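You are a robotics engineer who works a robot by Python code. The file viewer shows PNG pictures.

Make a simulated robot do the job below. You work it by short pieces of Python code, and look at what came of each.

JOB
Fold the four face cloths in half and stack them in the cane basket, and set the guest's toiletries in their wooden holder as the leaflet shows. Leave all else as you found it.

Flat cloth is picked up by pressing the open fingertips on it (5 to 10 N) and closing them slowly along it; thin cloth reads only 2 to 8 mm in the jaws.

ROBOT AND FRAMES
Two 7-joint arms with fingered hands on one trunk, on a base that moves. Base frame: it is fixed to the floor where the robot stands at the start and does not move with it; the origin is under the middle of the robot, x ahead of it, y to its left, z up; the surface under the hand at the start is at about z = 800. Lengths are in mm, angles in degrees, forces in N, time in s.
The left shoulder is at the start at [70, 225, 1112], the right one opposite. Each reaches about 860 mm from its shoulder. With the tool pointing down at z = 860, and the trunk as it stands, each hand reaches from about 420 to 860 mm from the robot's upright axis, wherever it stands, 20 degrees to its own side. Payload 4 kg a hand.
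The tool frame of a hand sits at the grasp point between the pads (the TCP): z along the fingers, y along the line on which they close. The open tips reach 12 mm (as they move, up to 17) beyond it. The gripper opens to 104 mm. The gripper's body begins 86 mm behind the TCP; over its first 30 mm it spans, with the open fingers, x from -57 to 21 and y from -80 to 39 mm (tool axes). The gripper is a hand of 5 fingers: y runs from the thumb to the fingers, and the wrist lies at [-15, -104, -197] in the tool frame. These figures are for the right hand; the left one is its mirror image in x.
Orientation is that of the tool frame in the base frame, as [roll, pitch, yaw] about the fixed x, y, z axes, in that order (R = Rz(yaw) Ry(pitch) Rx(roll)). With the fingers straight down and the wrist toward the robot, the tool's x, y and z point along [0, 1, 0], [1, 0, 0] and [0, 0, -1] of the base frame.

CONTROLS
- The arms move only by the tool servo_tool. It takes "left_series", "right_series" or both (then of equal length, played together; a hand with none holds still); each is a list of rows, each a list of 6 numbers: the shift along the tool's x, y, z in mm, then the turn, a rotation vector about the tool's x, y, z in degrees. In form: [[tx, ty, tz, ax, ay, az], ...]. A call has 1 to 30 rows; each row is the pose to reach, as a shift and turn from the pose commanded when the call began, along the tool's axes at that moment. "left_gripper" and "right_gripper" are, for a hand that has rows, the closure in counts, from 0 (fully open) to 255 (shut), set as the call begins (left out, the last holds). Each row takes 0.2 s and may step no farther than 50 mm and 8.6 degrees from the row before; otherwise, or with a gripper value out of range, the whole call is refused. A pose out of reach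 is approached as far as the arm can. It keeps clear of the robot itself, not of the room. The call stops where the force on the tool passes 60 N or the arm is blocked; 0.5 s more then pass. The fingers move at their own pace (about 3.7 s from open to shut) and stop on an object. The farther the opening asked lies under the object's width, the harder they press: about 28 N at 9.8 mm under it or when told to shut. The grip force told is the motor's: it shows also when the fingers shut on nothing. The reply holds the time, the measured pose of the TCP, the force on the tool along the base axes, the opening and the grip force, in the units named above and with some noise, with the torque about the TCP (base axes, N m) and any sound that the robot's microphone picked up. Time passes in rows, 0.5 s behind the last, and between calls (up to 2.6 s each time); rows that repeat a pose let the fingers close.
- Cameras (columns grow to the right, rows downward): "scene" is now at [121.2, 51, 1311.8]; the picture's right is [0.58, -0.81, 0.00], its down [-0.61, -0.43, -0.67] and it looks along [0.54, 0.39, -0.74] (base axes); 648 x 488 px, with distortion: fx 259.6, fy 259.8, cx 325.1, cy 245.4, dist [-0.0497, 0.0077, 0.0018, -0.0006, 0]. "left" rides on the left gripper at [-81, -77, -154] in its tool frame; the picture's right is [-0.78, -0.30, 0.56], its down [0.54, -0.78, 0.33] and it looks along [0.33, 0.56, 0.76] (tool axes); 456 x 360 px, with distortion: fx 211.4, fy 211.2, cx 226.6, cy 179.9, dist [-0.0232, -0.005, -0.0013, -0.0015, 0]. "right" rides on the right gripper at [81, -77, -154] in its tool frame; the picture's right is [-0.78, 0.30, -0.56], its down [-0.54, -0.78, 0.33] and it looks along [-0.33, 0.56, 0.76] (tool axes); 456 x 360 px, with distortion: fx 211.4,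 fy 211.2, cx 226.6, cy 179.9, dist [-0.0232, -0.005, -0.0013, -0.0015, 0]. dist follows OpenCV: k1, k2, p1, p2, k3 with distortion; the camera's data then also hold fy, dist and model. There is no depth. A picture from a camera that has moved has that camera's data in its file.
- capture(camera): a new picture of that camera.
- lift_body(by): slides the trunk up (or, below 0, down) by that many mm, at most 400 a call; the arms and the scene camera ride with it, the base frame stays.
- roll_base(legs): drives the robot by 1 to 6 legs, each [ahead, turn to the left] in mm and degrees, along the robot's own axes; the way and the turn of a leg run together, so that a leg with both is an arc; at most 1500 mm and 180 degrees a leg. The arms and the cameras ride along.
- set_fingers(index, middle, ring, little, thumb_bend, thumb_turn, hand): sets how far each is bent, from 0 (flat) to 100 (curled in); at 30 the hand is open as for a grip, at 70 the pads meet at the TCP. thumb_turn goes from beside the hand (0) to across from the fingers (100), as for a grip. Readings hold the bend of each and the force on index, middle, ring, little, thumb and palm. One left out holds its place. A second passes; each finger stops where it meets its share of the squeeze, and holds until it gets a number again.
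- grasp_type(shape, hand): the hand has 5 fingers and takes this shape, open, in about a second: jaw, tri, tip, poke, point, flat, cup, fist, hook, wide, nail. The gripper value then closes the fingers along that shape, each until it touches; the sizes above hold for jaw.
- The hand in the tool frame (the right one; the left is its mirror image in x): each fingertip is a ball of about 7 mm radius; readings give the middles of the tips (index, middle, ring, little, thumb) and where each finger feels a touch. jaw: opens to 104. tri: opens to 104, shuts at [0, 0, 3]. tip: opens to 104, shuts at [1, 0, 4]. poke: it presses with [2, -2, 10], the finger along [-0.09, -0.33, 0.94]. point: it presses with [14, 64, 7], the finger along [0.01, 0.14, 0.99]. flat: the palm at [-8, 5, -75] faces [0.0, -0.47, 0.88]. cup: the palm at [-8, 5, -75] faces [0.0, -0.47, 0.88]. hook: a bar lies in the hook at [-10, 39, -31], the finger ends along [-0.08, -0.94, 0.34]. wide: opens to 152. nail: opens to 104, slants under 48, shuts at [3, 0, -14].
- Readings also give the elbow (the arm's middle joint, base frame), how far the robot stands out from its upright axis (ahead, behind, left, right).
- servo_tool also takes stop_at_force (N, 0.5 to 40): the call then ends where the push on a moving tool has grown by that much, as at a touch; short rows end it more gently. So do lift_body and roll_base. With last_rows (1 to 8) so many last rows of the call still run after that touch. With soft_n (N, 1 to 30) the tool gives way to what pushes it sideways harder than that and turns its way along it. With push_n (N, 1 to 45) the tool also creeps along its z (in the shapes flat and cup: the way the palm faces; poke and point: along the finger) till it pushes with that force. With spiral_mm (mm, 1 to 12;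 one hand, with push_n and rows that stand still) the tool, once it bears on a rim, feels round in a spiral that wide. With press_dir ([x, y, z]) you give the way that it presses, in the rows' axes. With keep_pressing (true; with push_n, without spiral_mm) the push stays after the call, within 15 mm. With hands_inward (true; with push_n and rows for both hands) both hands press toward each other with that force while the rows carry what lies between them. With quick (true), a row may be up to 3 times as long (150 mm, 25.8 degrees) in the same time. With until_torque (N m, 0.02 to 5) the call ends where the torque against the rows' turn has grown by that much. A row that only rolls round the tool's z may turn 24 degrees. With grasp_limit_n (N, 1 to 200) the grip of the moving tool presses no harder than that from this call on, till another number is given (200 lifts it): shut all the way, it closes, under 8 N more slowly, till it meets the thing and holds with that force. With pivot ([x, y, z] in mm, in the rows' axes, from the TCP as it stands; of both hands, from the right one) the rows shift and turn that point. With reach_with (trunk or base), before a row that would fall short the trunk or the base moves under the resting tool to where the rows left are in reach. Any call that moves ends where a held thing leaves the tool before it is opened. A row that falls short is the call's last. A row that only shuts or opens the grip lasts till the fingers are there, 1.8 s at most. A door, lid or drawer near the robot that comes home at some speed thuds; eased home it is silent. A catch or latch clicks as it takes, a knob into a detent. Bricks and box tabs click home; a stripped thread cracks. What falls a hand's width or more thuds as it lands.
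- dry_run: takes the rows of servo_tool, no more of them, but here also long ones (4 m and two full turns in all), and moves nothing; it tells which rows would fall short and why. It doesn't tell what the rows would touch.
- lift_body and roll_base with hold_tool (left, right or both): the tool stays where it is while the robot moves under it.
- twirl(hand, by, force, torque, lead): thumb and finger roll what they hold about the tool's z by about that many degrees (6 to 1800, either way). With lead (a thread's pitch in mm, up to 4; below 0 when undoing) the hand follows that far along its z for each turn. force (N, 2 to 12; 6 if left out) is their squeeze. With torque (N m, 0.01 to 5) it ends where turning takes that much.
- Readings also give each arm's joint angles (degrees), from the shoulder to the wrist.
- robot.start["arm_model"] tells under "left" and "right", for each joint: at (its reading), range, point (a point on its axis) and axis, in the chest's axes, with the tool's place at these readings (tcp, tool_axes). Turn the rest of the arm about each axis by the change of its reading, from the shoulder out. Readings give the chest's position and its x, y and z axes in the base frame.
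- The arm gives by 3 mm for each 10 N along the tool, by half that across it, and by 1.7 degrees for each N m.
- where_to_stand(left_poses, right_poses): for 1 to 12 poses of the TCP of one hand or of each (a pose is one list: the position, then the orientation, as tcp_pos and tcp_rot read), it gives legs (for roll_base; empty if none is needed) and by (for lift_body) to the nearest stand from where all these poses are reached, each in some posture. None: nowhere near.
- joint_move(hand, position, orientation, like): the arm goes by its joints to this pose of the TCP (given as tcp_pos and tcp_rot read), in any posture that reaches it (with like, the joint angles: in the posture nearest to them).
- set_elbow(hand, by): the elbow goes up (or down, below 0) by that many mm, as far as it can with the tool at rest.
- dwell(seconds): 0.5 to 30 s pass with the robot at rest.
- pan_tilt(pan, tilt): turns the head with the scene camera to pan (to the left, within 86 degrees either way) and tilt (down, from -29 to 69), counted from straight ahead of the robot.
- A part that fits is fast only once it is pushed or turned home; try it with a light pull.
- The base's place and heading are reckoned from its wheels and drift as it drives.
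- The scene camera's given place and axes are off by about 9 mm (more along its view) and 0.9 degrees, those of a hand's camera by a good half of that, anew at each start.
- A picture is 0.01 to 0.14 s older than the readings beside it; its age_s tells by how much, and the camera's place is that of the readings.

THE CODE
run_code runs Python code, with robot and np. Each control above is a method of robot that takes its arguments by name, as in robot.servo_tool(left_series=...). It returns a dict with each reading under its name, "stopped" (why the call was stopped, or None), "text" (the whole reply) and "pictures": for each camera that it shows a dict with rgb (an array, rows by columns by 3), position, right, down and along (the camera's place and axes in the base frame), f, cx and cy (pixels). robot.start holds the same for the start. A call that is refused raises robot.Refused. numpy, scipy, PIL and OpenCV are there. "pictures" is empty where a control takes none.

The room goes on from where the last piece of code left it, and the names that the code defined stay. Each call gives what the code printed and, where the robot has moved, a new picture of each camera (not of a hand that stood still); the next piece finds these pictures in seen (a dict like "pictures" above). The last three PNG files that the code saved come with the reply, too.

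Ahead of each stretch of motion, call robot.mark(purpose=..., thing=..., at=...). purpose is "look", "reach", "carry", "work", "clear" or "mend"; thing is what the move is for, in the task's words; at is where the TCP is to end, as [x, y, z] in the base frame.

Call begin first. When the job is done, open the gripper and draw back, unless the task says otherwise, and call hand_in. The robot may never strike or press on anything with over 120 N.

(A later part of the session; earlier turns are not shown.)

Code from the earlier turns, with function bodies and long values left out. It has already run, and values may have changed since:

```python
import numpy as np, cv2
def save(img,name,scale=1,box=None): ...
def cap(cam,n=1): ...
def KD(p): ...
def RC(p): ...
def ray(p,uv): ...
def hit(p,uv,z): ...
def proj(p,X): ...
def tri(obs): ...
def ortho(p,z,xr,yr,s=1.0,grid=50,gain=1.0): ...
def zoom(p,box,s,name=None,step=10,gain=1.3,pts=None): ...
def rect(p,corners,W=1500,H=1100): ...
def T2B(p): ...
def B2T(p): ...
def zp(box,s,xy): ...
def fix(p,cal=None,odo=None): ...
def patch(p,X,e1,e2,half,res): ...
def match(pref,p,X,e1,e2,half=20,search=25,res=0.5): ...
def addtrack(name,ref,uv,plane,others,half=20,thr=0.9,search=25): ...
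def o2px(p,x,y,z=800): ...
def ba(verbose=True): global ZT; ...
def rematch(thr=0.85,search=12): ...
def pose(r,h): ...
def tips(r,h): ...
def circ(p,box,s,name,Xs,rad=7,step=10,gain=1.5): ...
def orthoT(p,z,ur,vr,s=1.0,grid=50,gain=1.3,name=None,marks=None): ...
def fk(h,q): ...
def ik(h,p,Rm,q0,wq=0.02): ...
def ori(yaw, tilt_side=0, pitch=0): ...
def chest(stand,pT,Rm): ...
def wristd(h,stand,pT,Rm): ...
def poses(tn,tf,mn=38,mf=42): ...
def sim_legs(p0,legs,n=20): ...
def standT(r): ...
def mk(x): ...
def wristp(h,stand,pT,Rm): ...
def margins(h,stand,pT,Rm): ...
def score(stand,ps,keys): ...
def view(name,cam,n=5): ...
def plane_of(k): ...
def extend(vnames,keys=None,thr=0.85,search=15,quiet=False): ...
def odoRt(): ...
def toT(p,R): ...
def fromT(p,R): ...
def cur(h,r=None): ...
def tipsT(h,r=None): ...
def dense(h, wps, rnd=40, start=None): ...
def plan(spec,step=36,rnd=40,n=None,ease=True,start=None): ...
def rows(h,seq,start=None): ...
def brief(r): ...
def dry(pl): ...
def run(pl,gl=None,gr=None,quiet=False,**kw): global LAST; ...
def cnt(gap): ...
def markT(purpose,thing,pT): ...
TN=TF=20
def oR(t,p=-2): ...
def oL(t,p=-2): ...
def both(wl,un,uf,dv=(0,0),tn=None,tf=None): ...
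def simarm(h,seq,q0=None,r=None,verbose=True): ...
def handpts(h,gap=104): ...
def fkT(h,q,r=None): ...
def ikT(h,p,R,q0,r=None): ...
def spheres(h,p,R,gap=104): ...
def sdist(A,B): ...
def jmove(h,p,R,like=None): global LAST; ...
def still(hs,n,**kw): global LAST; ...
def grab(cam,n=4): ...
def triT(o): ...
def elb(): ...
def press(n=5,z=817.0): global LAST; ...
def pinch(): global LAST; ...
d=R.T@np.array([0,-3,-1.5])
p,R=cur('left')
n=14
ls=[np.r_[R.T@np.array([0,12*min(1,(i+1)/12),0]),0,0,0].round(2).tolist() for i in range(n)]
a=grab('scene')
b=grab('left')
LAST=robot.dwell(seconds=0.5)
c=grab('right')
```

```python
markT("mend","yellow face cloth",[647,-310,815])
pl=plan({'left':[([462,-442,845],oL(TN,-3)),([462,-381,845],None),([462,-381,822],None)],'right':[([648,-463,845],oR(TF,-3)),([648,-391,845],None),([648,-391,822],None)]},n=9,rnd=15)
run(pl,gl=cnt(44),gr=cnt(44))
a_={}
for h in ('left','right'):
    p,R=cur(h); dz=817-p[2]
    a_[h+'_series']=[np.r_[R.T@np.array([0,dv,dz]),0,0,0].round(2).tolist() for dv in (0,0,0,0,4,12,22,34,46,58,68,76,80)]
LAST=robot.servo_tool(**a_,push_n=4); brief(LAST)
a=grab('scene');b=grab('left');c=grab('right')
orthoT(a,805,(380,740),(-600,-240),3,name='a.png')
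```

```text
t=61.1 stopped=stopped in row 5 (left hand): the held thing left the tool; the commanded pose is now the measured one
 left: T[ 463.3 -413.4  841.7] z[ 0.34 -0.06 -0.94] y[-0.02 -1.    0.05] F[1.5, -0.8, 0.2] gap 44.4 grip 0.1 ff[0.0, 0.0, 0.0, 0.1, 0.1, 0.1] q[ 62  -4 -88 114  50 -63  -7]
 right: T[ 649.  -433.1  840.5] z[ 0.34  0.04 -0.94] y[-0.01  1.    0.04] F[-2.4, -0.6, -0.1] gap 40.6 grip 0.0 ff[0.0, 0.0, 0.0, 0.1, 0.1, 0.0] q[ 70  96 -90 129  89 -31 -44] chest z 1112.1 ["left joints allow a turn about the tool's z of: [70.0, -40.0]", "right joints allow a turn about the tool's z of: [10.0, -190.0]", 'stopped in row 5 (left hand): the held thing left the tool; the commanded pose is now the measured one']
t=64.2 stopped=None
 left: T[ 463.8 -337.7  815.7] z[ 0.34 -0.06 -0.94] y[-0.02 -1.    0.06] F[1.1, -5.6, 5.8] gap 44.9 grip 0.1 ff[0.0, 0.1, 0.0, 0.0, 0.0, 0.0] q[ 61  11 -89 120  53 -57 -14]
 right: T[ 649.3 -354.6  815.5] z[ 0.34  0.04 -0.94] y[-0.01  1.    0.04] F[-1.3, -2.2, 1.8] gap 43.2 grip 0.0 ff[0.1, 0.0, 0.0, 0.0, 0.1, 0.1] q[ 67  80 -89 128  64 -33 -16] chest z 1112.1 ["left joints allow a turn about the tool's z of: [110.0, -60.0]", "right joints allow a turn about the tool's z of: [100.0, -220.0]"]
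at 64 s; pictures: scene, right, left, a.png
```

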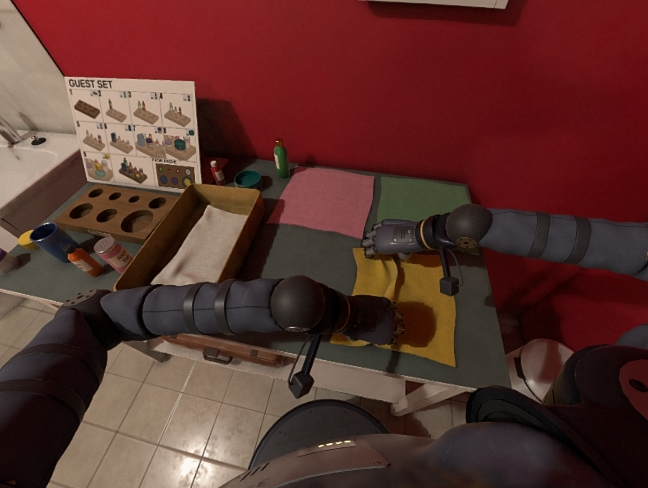

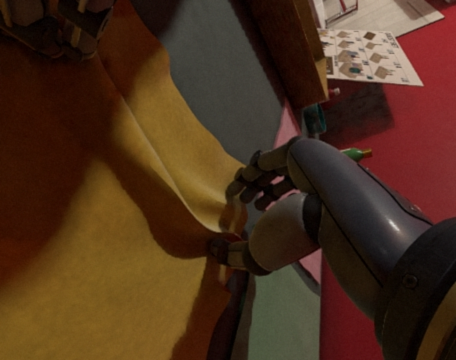

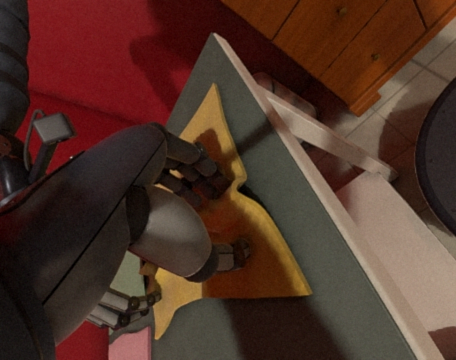

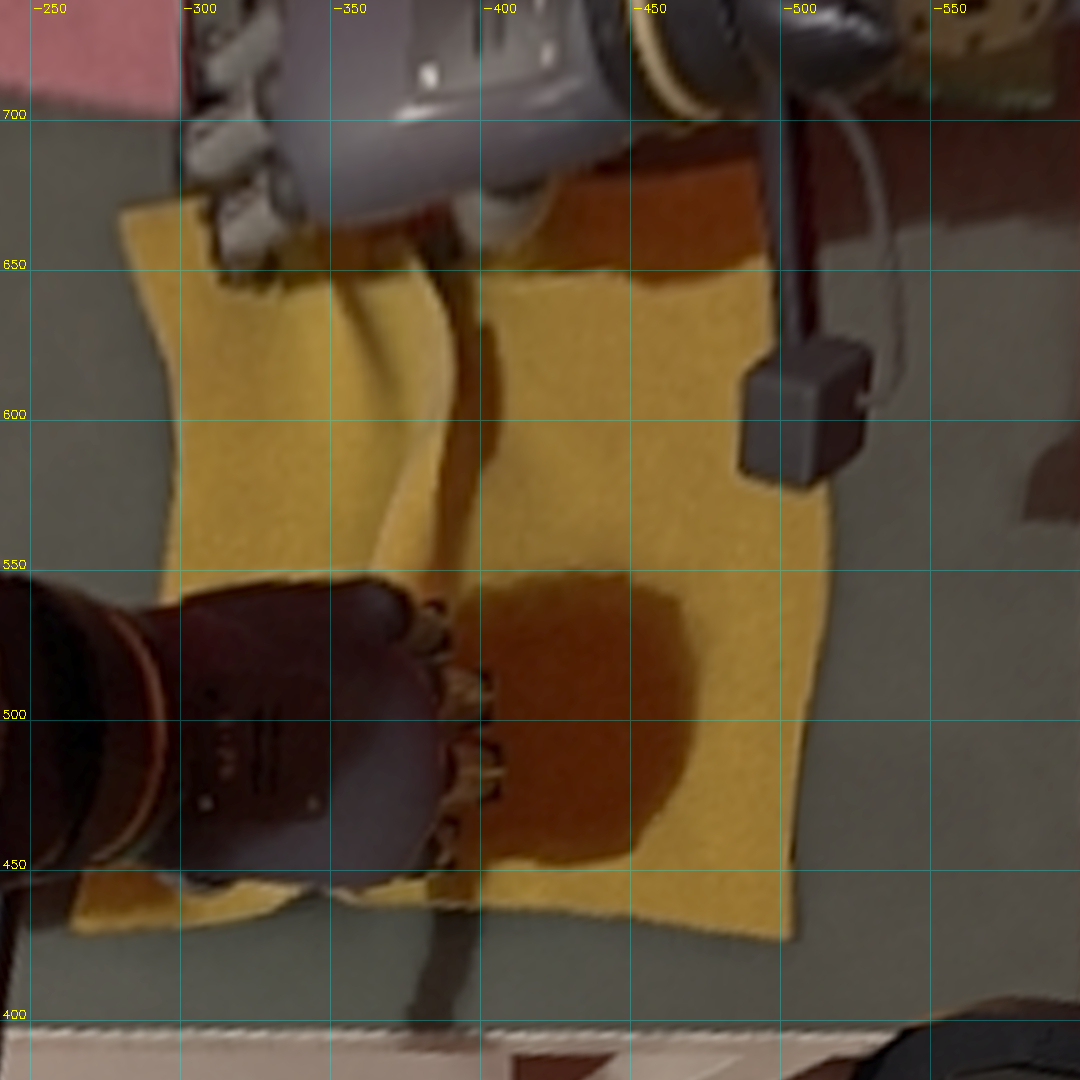

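```python
markT("mend","yellow face cloth",[648,-250,815])
pl=plan({'left':[([463,-335,846],oL(TN,-3)),([463,-293,846],None),([463,-293,822],None)],'right':[([648,-352,846],oR(TF,-3)),([648,-303,846],None),([648,-303,822],None)]},n=6,rnd=12)
r=run(pl)
if not r['stopped']:
    a_={}
    for h in ('left','right'):
        p,R=cur(h); dz=817-p[2]
        a_[h+'_series']=[np.r_[R.T@np.array([0,dv,dz]),0,0,0].round(2).tolist() for dv in (0,0,0,3,10,20,31,42,51,58,62)]
    LAST=robot.servo_tool(**a_,push_n=5); brief(LAST)
a=grab('scene')
orthoT(a,805,(380,740),(-540,-180),3,name='a.png')
```

```text
t=65.9 stopped=None
 left: T[ 463.1 -289.2  819.2] z[ 0.34 -0.05 -0.94] y[-0.02 -1.    0.04] F[0.3, 0.5, 0.3] gap 44.9 grip 0.1 ff[0.0, 0.0, 0.0, 0.0, 0.0, 0.0] q[ 63  19 -87 124  58 -56 -19]
 right: T[ 648.7 -302.5  821.4] z[ 0.34  0.05 -0.94] y[-0.02  1.    0.05] F[-1.2, -0.6, -1.3] gap 44.1 grip 0.1 ff[0.0, 0.1, 0.0, 0.0, 0.0, 0.0] q[ 67  71 -86 127  58 -38  -7] chest z 1112.1 ["left joints allow a turn about the tool's z of: [140.0, -70.0]", "right joints allow a turn about the tool's z of: [90.0, -220.0]"]
t=68.6 stopped=None
 left: T[ 464.7 -231.6  815.1] z[ 0.34 -0.05 -0.94] y[-0.02 -1.    0.05] F[-0.1, -4.8, 5.1] gap 44.7 grip 0.0 ff[0.0, 0.0, 0.0, 0.0, 0.9, 0.0] q[ 64  30 -87 125  66 -51 -30]
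 right: T[ 648.9 -242.3  814.7] z[ 0.34  0.05 -0.94] y[-0.02  1.    0.04] F[0.3, -5.7, 3.8] gap 45.2 grip 0.0 ff[0.0, 0.1, 0.1, 0.1, 0.0, 0.0] q[ 66  59 -84 122  51 -44   1] chest z 1112.2 ["left joints allow a turn about the tool's z of: [210.0, -100.0]", "right joints allow a turn about the tool's z of: [90.0, -220.0]"]
at 69 s; pictures: scene, right, left, a.png
```

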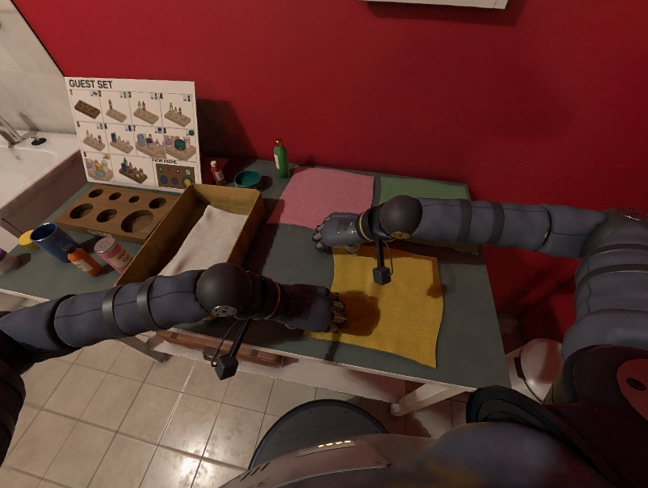

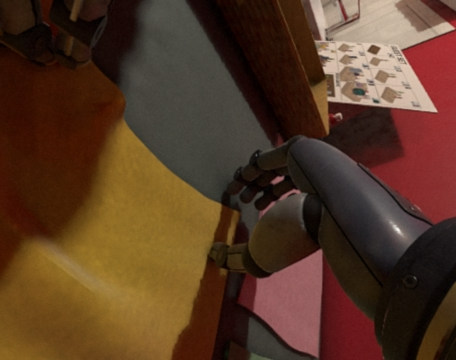

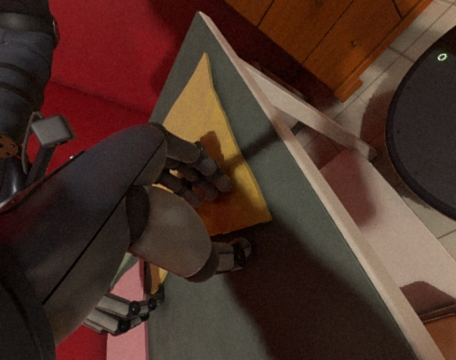

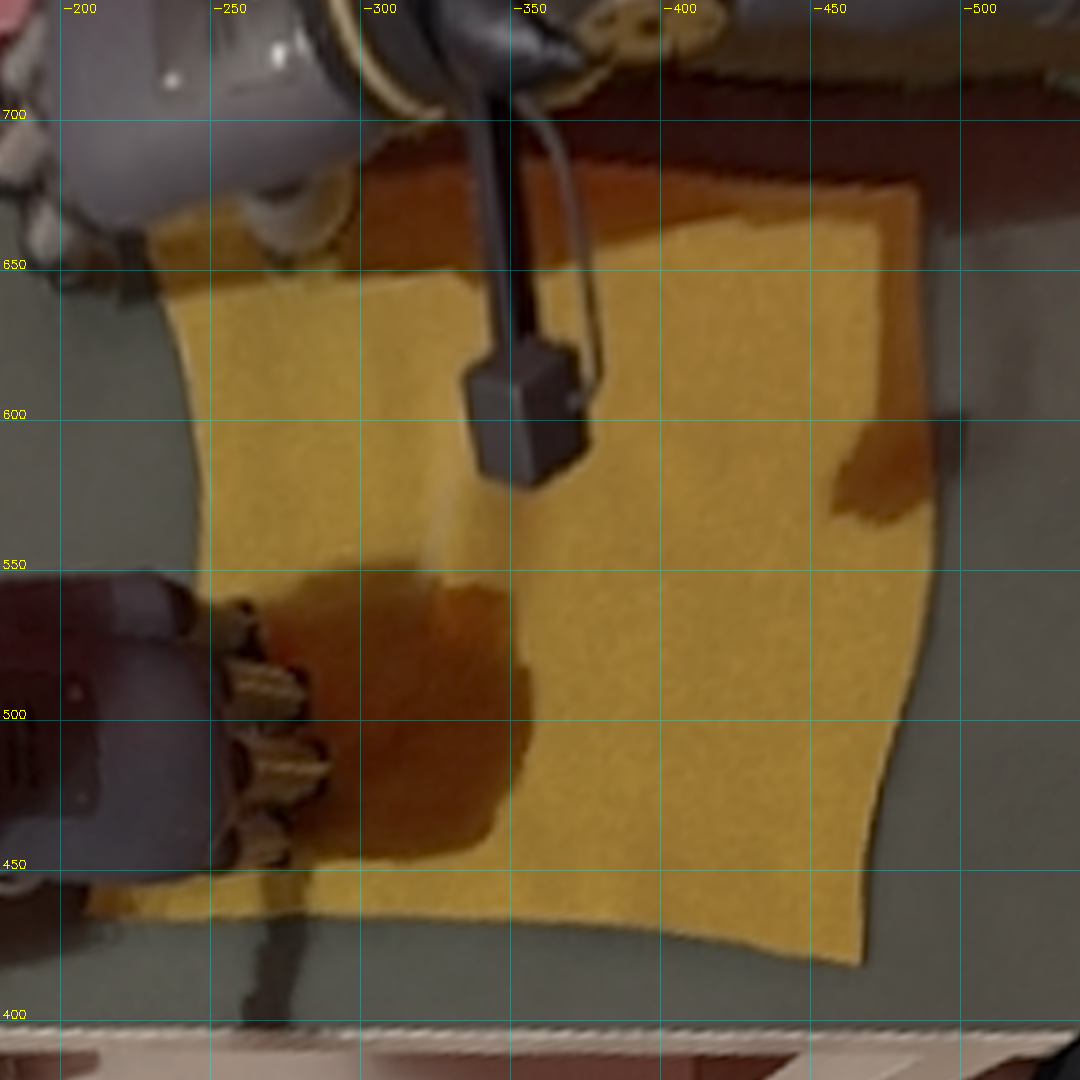

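```python
def press(tl,tr_,n=5,z=817.5,f=6):
    global LAST
    a={}
    for h,t in (('left',tl),('right',tr_)):
        p,R=cur(h); d=R.T@(np.array([t[0],t[1],z])-p); a[h+'_series']=[np.r_[d,0,0,0].round(2).tolist()]*n
    LAST=robot.servo_tool(**a,push_n=f); brief(LAST)
    for h in ('left','right'): print(tipsT(h)[[0,1,4]].round(1).tolist(),LAST[h+'_ft_torque'])
    return LAST
def pinch(f=6):
    global LAST
    LAST=robot.servo_tool(left_series=[[0,0,0,0,0,0]]*2,right_series=[[0,0,0,0,0,0]]*2,left_gripper=255,right_gripper=255,push_n=f); brief(LAST)
    for h in ('left','right'): print(tipsT(h)[[0,1,4]].round(1).tolist())
markT("reach","yellow face cloth",[648,-360,815])
PP=-3.6
pl=plan({'left':[([465,-235,845],oL(TN,PP)),([468,-343,845],None),([468,-343,825],None)],'right':[([648,-246,845],oR(TF,PP)),([647,-364,845],None),([647,-364,825],None)]},n=7,rnd=12)
r=run(pl)
if not r['stopped']:
    markT("work","yellow face cloth",[648,-360,815])
    r=press((468,-339),(647,-360.5))
    if not r['stopped'] and min(LAST['left_force'][2],LAST['right_force'][2])>3.5: pinch()
a=grab('scene');b=grab('left');c=grab('right')
orthoT(a,805,(380,740),(-540,-180),3,name='a.png')
zoom(b,(130,50,370,360),4,'b.png',gain=1.8,step=20)
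zoom(c,(0,0,320,350),4,'c.png',gain=1.7,step=20)
```

```text
t=70.5 stopped=None
 left: T[ 469.4 -339.   820.4] z[ 0.34 -0.06 -0.94] y[-0.02 -1.    0.06] F[-1.2, -0.2, 1.1] gap 44.7 grip 0.1 ff[0.0, 0.1, 0.1, 0.0, 0.1, 0.1] q[ 62  10 -88 119  54 -57 -14]
 right: T[ 647.9 -362.   822.1] z[ 0.34  0.07 -0.94] y[-0.02  1.    0.07] F[0.0, -0.8, -1.3] gap 42.9 grip 0.2 ff[0.1, 0.0, 0.1, 0.0, 0.1, 0.0] q[ 64  83 -85 128  68 -31 -21] chest z 1112.1 ["left joints allow a turn about the tool's z of: [110.0, -60.0]", "right joints allow a turn about the tool's z of: [0.0, -220.0]"]
t=72.0 stopped=None
 left: T[ 467.3 -340.3  816. ] z[ 0.34 -0.06 -0.94] y[-0.02 -1.    0.05] F[-4.1, 1.3, 6.8] gap 42.9 grip 0.0 ff[0.1, 0.0, 0.0, 0.0, 0.0, 0.0] q[ 62  10 -89 119  53 -57 -14]
 right: T[ 647.3 -359.6  815.3] z[ 0.34  0.07 -0.94] y[-0.02  1.    0.06] F[-1.4, -2.3, 3.8] gap 45.2 grip 0.0 ff[0.0, 0.0, 0.1, 0.0, 0.1, 0.1] q[ 63  82 -85 128  66 -31 -19] chest z 1112.2 ["left joints allow a turn about the tool's z of: [110.0, -60.0]", "right joints allow a turn about the tool's z of: [0.0, -220.0]"]
[[462.7, -368.5, 810.5], [478.4, -368.9, 817.4], [468.3, -310.4, 812.1]] [0.04, -0.21, 0.1]
[[642.8, -330.2, 811.7], [658.2, -330.4, 817.8], [649.7, -390.4, 811.4]] [-0.13, -0.27, -0.08]
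t=74.7 stopped=None
 left: T[ 467.9 -341.5  814.9] z[ 0.34 -0.06 -0.94] y[-0.02 -1.    0.06] F[-1.4, -1.9, 6.5] gap 5.8 grip 28.2 ff[0.0, 0.0, 0.0, 0.1, 0.0, 0.1] q[ 61  10 -89 119  53 -56 -15]
 right: T[ 648.5 -359.8  814.1] z[ 0.34  0.07 -0.94] y[-0.02  1.    0.07] F[-0.1, -1.7, 5.5] gap 0.3 grip 28.4 ff[0.0, 0.0, 0.1, 0.0, 0.1, 0.0] q[ 62  82 -85 128  66 -30 -19] chest z 1112.2 ["left joints allow a turn about the tool's z of: [110.0, -60.0]", "right joints allow a turn about the tool's z of: [0.0, -220.0]"]
[[464.4, -354.7, 810.9], [477.3, -333.3, 817.2], [465.8, -338.5, 815.9]]
[[643.8, -359.9, 809.0], [659.0, -359.8, 814.2], [647.9, -373.6, 812.5]]
at 75 s; pictures: scene, right, left, a.png, b.png, c.png
```

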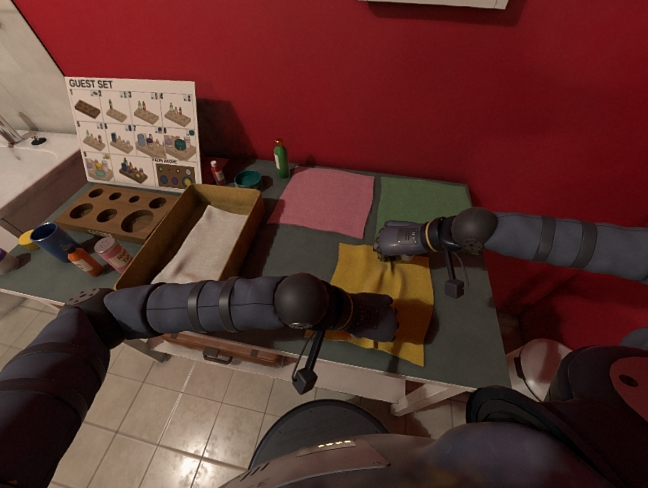

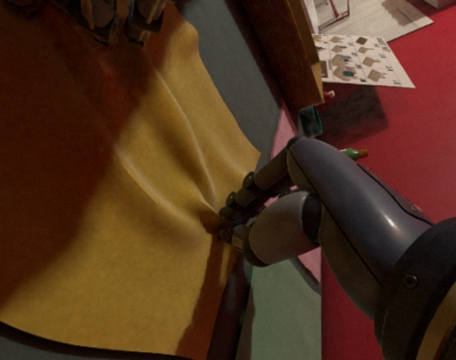

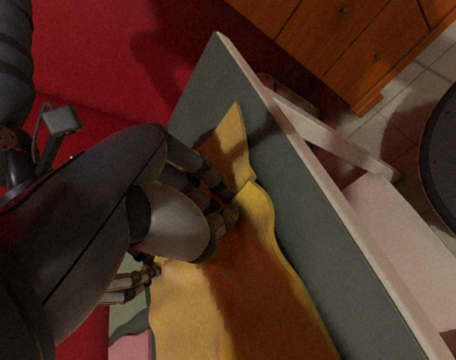

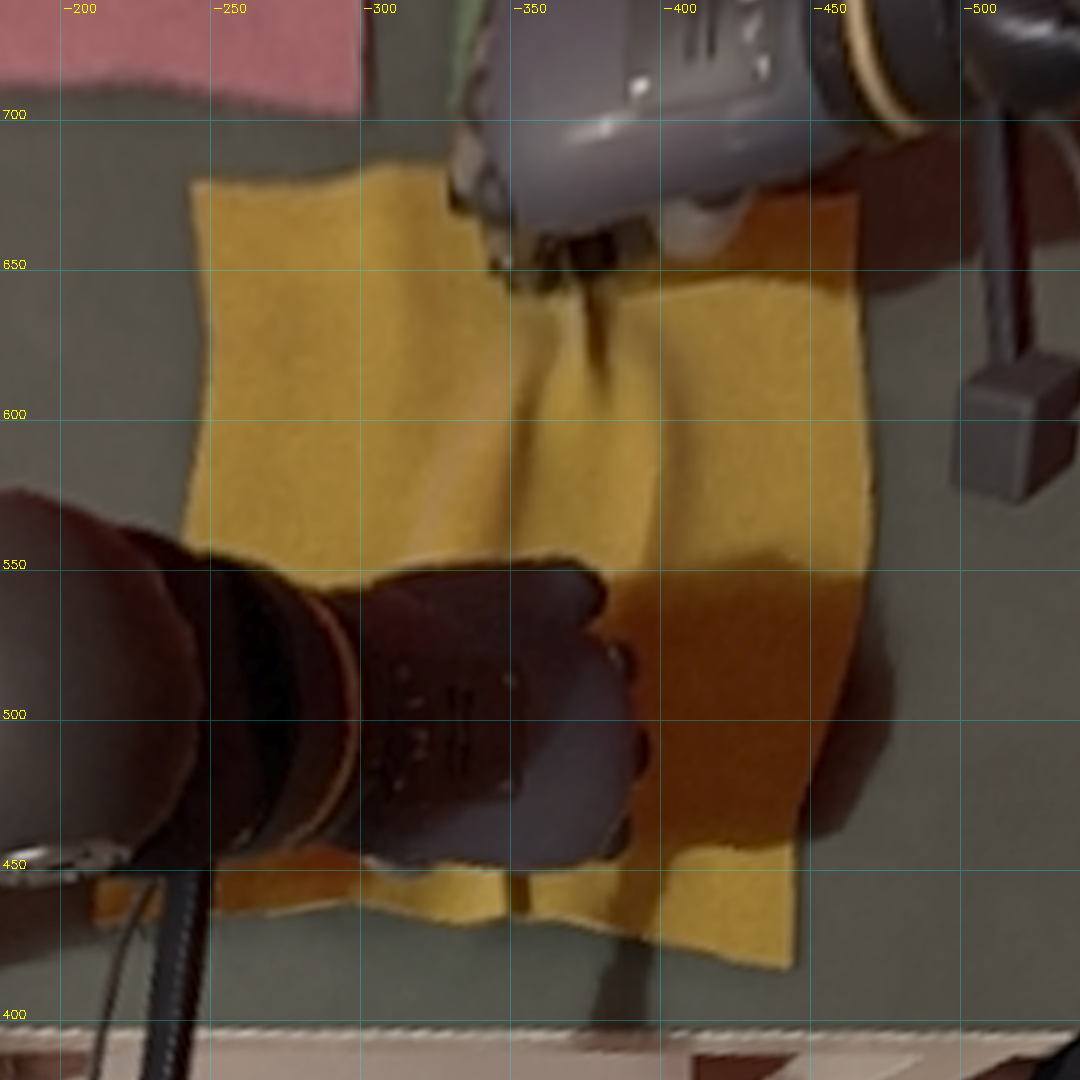

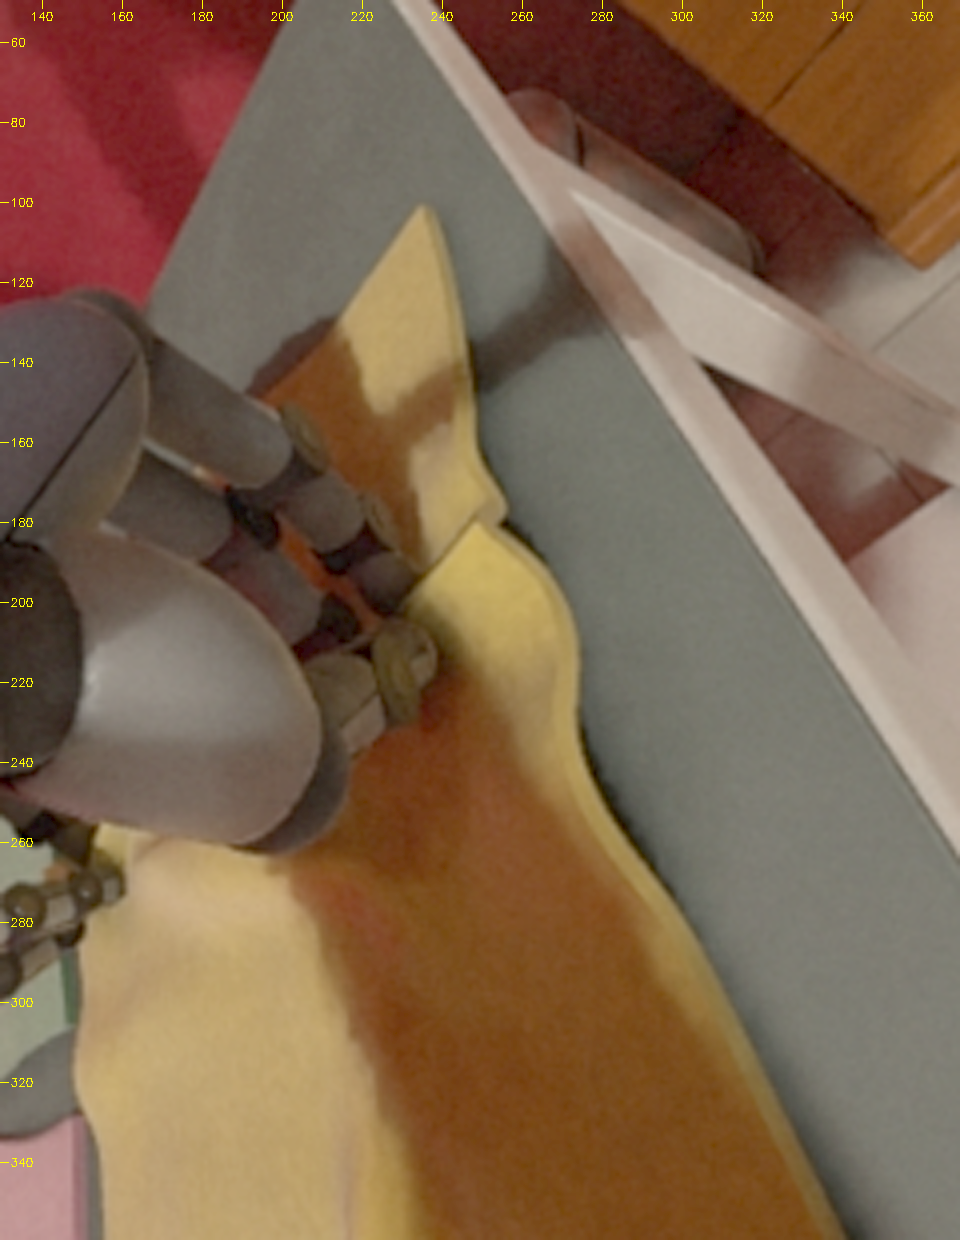

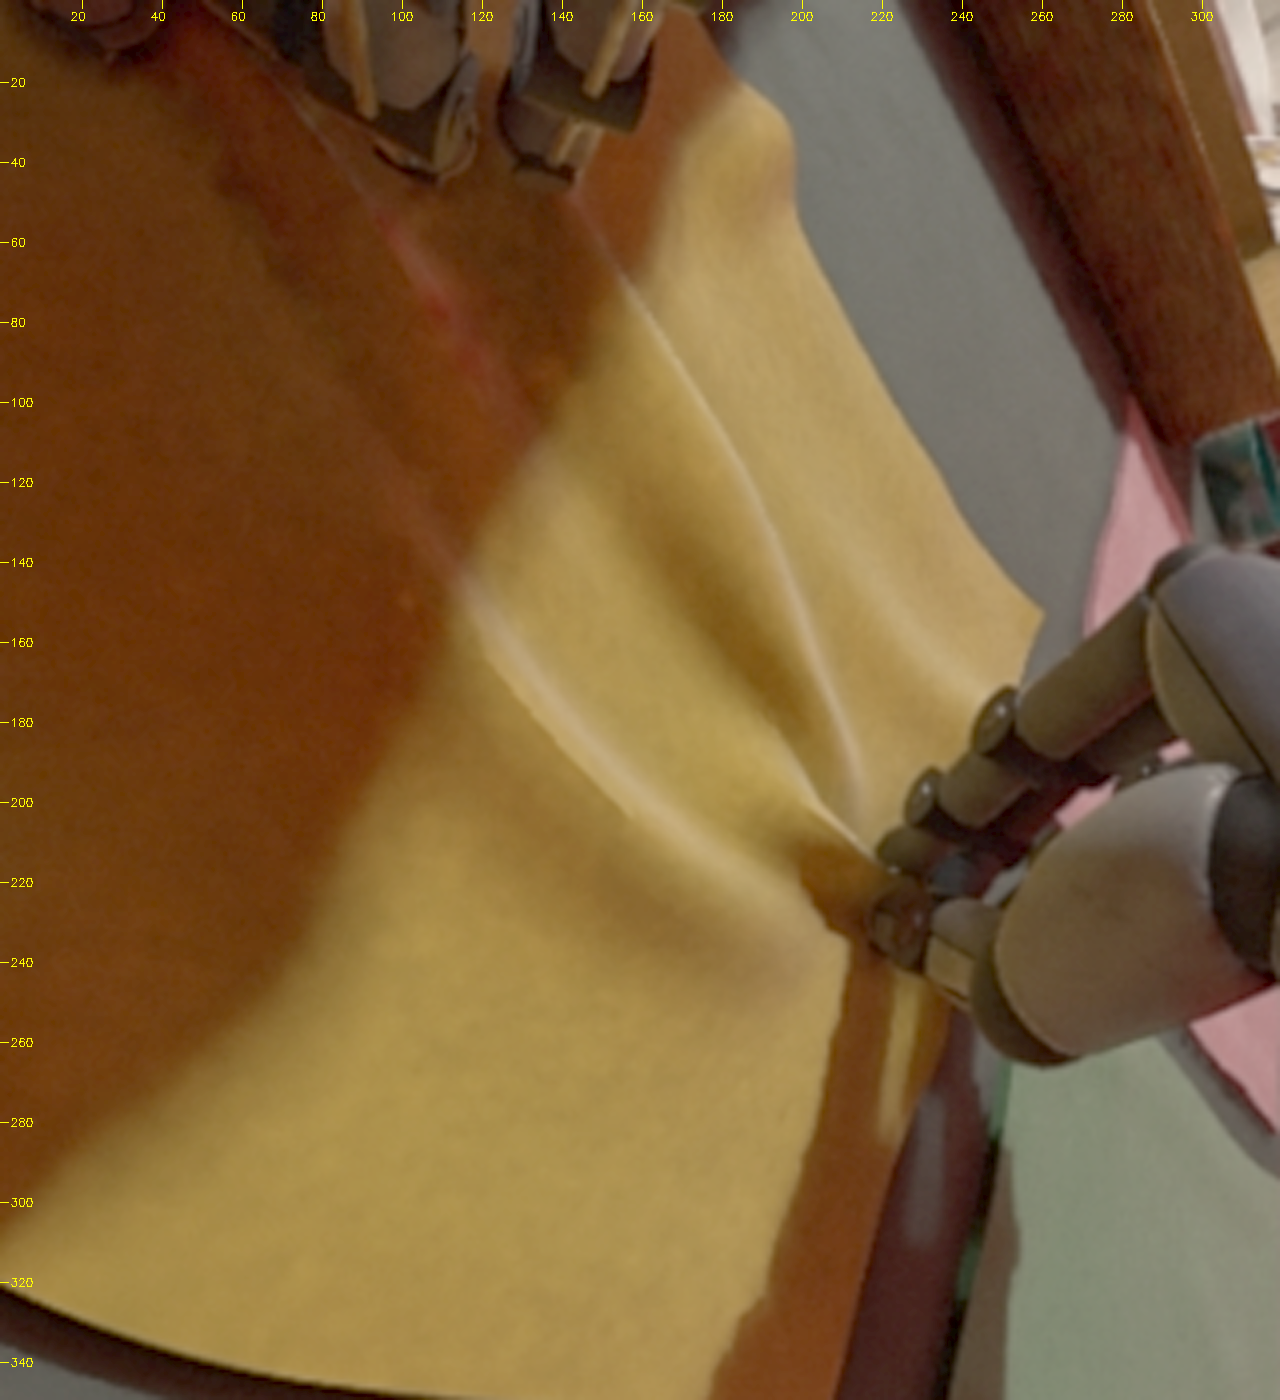

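```python
markT("work","yellow face cloth",[648,-358,850])
pl=plan({'left':[([468,-341,850],oL(TN,PP))],'right':[([648,-359,850],oR(TF,PP))]},n=3)
r=run(pl)
a=grab('scene',2);b=grab('left',2);c=grab('right',2)
```

```text
t=76.1 stopped=None
 left: T[ 469.7 -339.5  847.2] z[ 0.34 -0.06 -0.94] y[-0.02 -1.    0.05] F[-0.3, 0.4, 0.3] gap 1.2 grip 28.4 ff[0.0, 0.0, 0.0, 0.0, 0.0, 0.1] q[ 65   9 -86 121  57 -60 -13]
 right: T[ 648.3 -359.2  847.5] z[ 0.34  0.06 -0.94] y[-0.03  1.    0.06] F[-1.7, -2.6, -0.5] gap 0.0 grip 27.8 ff[0.1, 0.0, 0.0, 0.0, 0.0, 0.0] q[ 66  84 -82 130  73 -35 -22] chest z 1112.1 ["left joints allow a turn about the tool's z of: [110.0, -60.0]", "right joints allow a turn about the tool's z of: [60.0, -220.0]"]
at 76 s; pictures: scene, right, left
```

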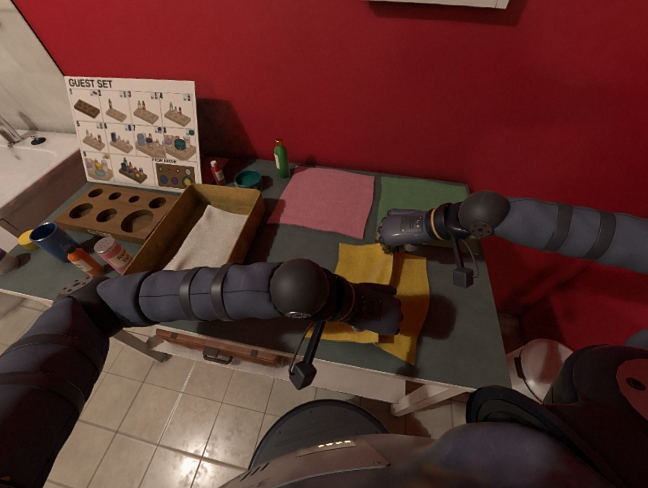

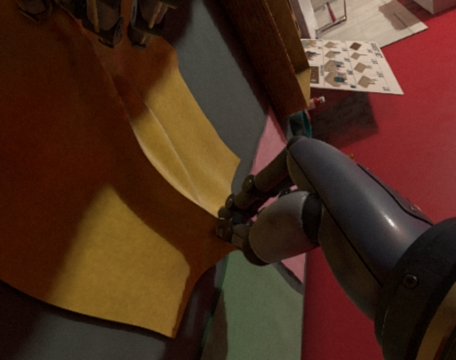

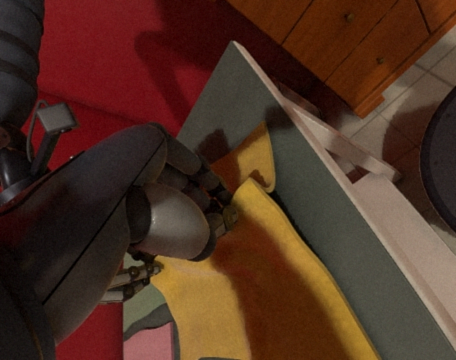

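```python
markT("carry","yellow face cloth",[680,-110,1012])
pl=plan({'left':[([470,-335,945],None),([484,-250,1012],None),([498,-110,1012],None)],'right':[([649,-352,945],None),([664,-255,1012],None),([679,-110,1012],None)]},step=26)
r=run(pl)
a=grab('scene');b=grab('left');c=grab('right')
zoom(a,(130,100,450,380),4,'a.png',gain=1.5,step=20)
zoom(b,(0,0,456,360),3,'b.png',gain=1.7,step=20)
zoom(c,(0,0,456,360),3,'c.png',gain=1.4,step=20)
```

```text
t=80.4 stopped=None
 left: T[ 497.4 -109.9 1012.3] z[ 0.34 -0.06 -0.94] y[-0.02 -1.    0.05] F[-0.4, -0.8, 1.3] gap 1.2 grip 28.3 ff[0.0, 0.0, 0.1, 0.0, 0.1, 0.0] q[ 74  38 -54 118 103 -76 -45]
 right: T[ 680.4 -110.1 1010.8] z[ 0.34  0.06 -0.94] y[-0.03  1.    0.06] F[-0.2, -0.7, -0.2] gap 0.0 grip 27.9 ff[0.0, 0.0, 0.0, 0.1, 0.1, 0.0] q[ 90  36 -75 103  74 -64  -2] chest z 1112.3 ["left joints allow a turn about the tool's z of: [160.0, -80.0]", "right joints allow a turn about the tool's z of: [80.0, -160.0]"]
at 82 s; pictures: scene, right, left, a.png, b.png, c.png
```

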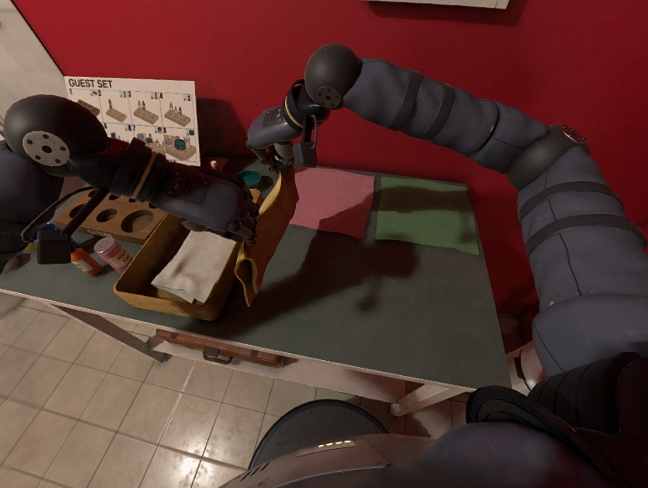

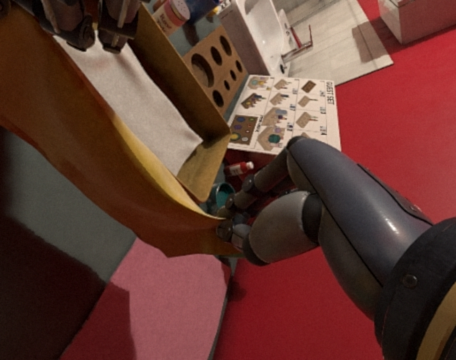

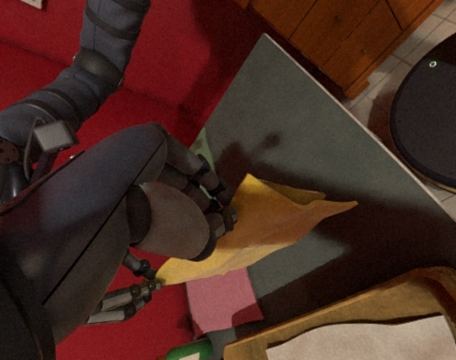

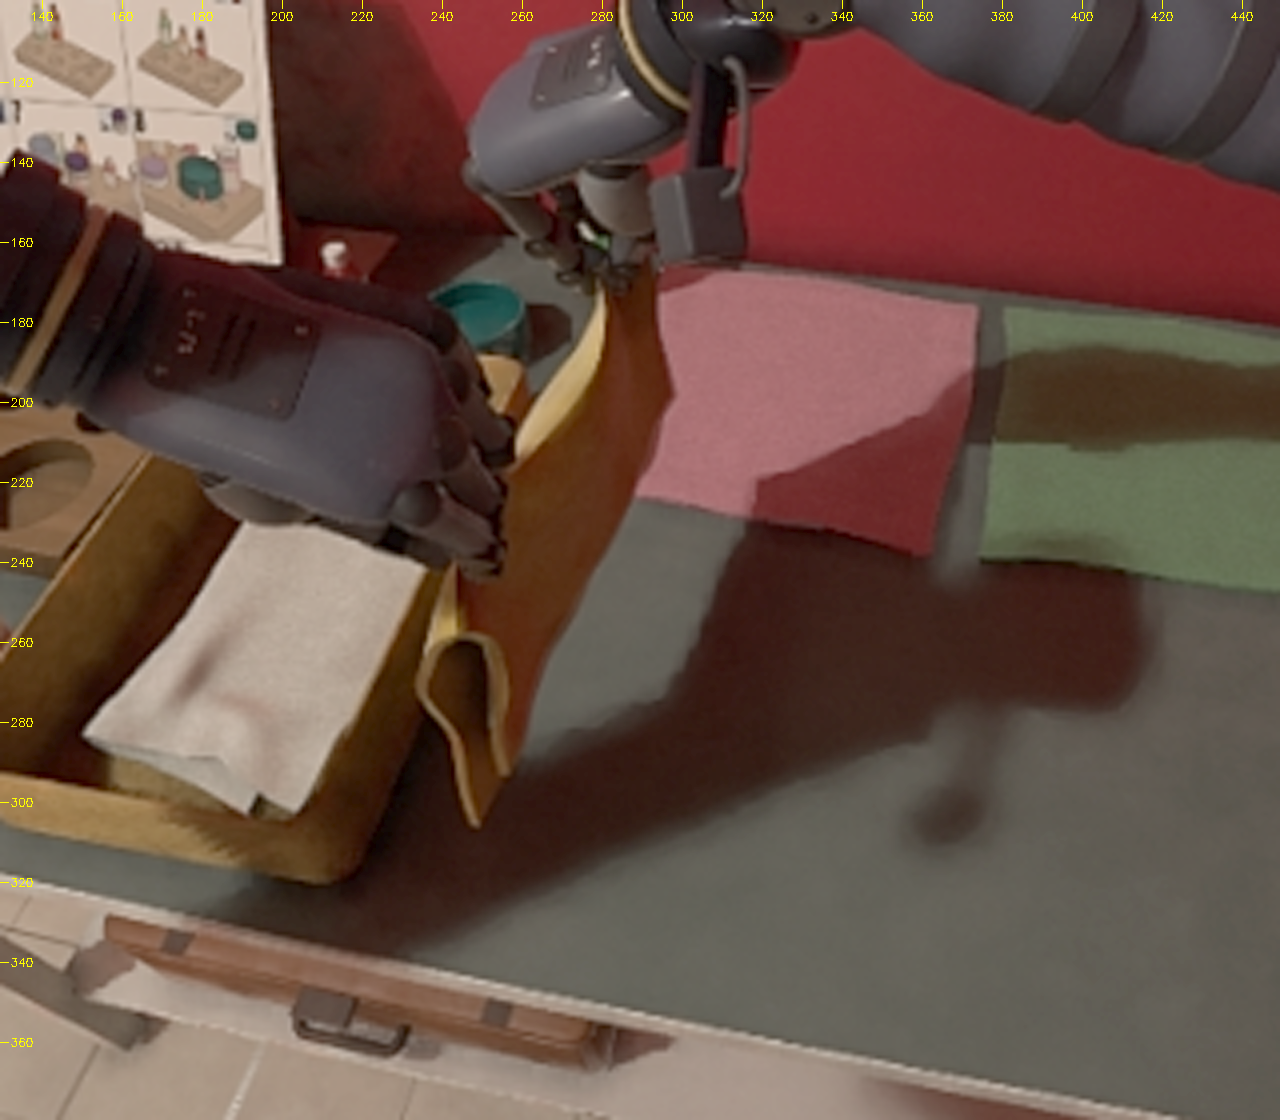

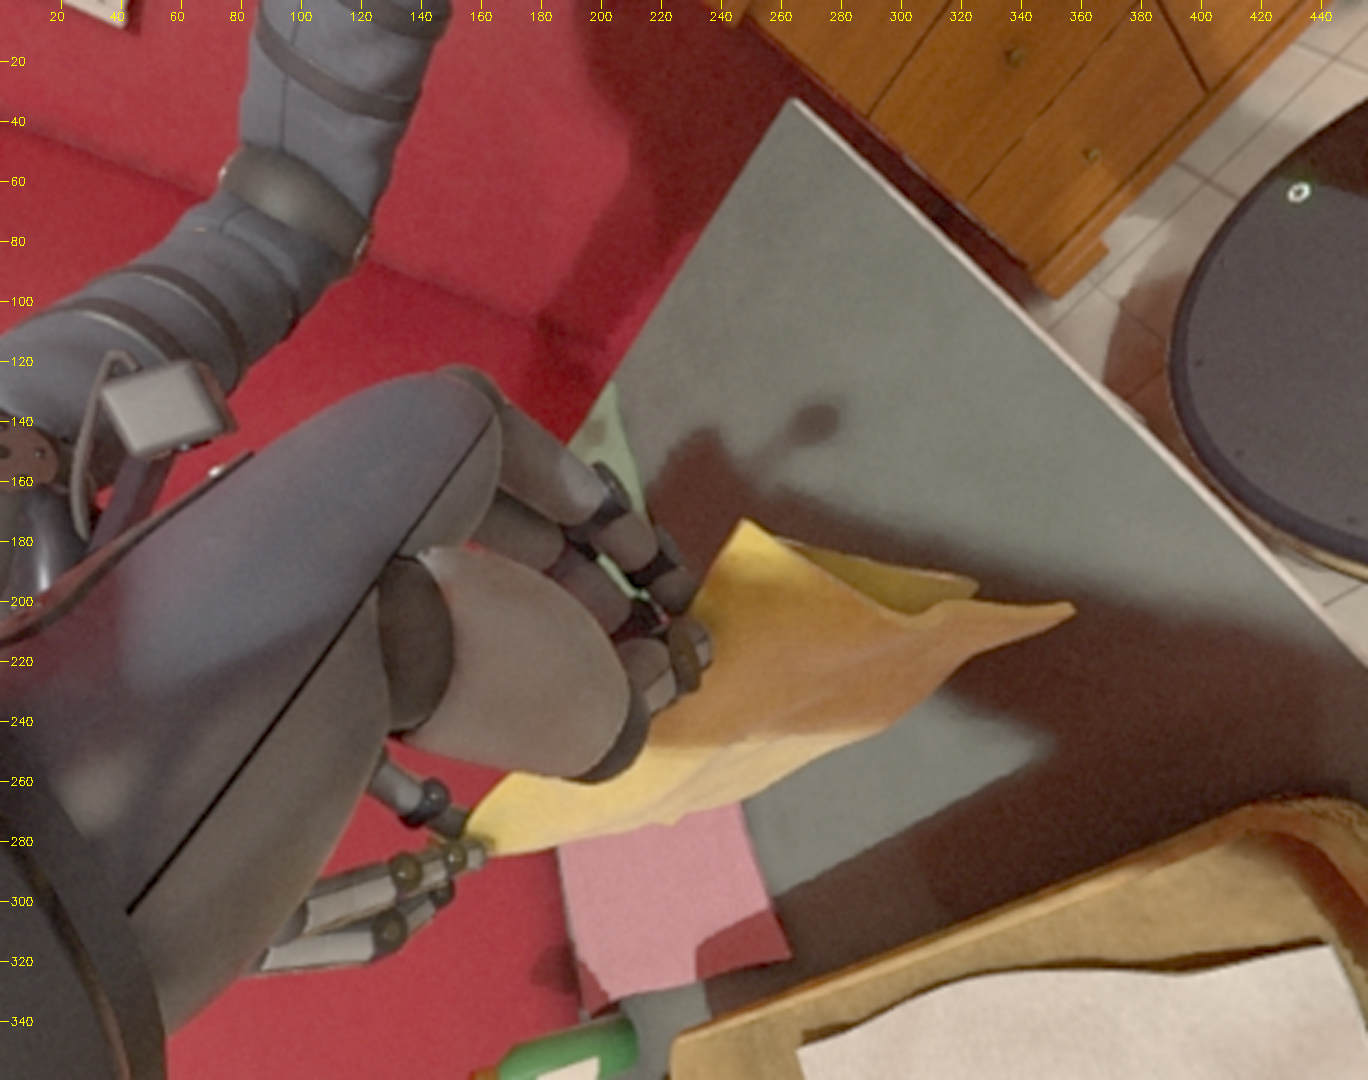

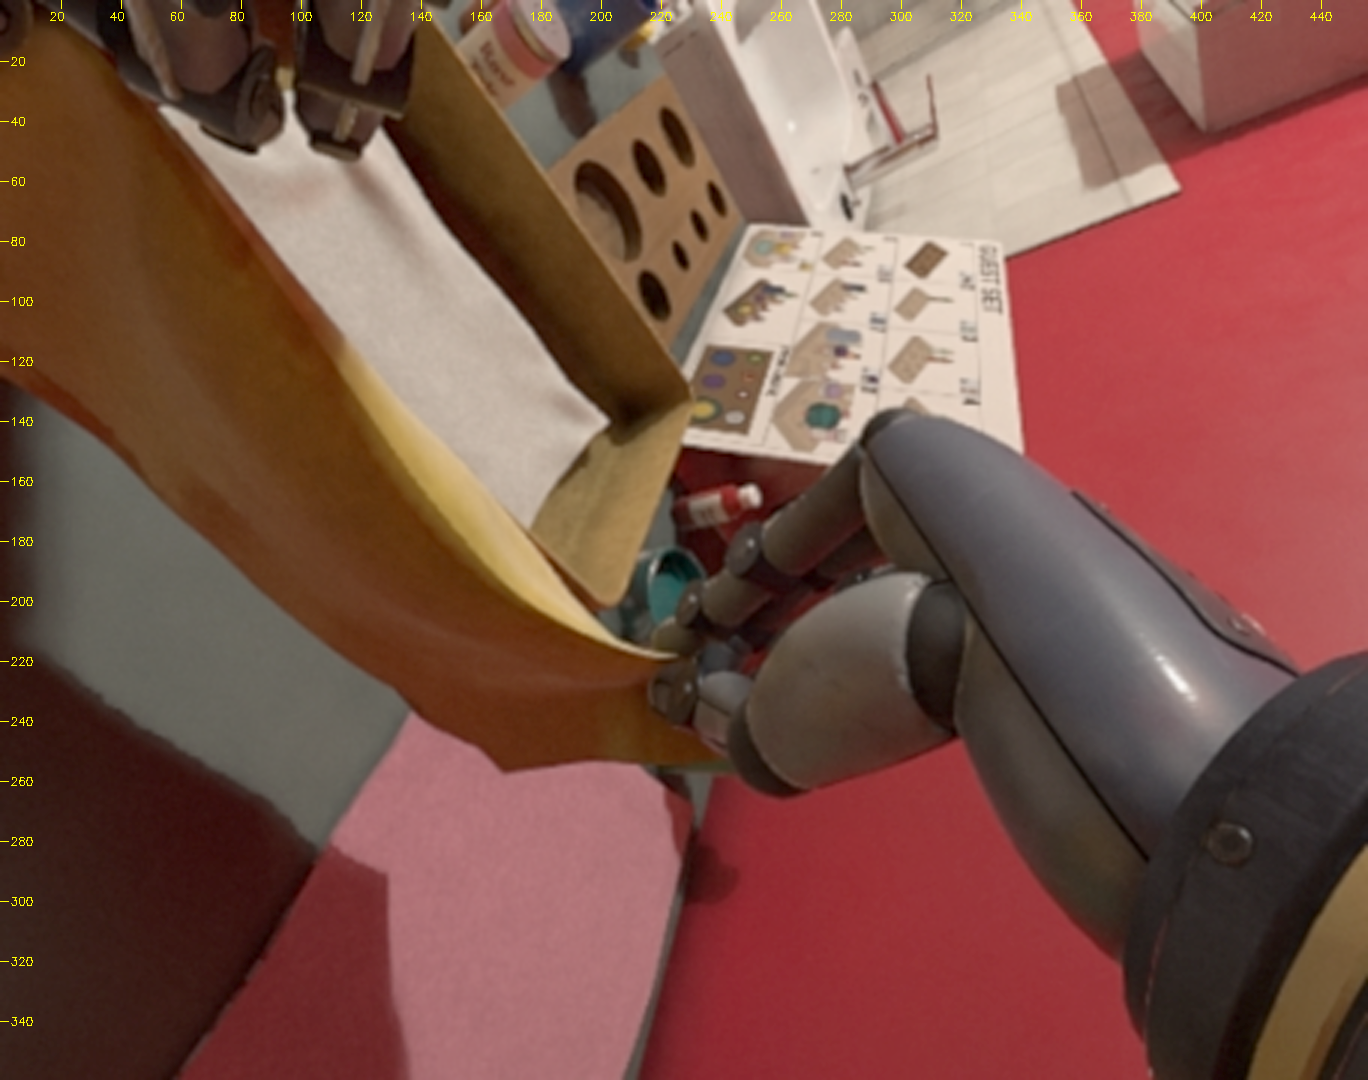

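```python
print(triT([(a,(248.3,306.3)),(b,(358,202))]),triT([(a,(256.3,293)),(b,(325.5,194.5))]),triT([(a,(298,196))  ,(c,(168,256.7))]),triT([(a,(250,259)),(b,(247,173))]),sep='\n')
print('white near corners',B2T(hit(fix(a),[[192,302.5],[204,302.5],[150.5,283]],811)).round())
print('white corner L',B2T(hit(fix(b),[[443,314.5],[265,349],[330,323],[395,322]],811)).round())
print(tipsT('left')[[0,4]].round(),tipsT('right')[[0,4]].round())
orthoT(b,811,(400,800),(-60,240),3,name='a.png',gain=1.5)
```

```text
(array([ 447.4, -105.6,  868. ]), [array([-0.2,  0.4]), array([-0.7,  0.2])])
(array([ 462.9, -122.3,  896.9]), [array([-0.2,  0.6]), array([-1.1,  0.4])])
(array([ 699.4, -142.3,  925.4]), [array([-0., -0.]), array([-0. ,  0.1])])
(array([ 468.9, -134. , 1001.4]), [array([ 0. , -0.2]), array([ 0.4, -0.2])])
white near corners [[455.  40. 811.]
 [460.  14. 811.]
 [481. 158. 811.]]
white corner L [[459.  15. 811.]
 [726.   4. 811.]
 [584.  -6. 811.]
 [505.  10. 811.]]
[[ 496. -123. 1008.]
 [ 496. -108. 1012.]] [[ 676. -110. 1006.]
 [ 681. -124. 1008.]]
at 82 s; pictures: a.png
```

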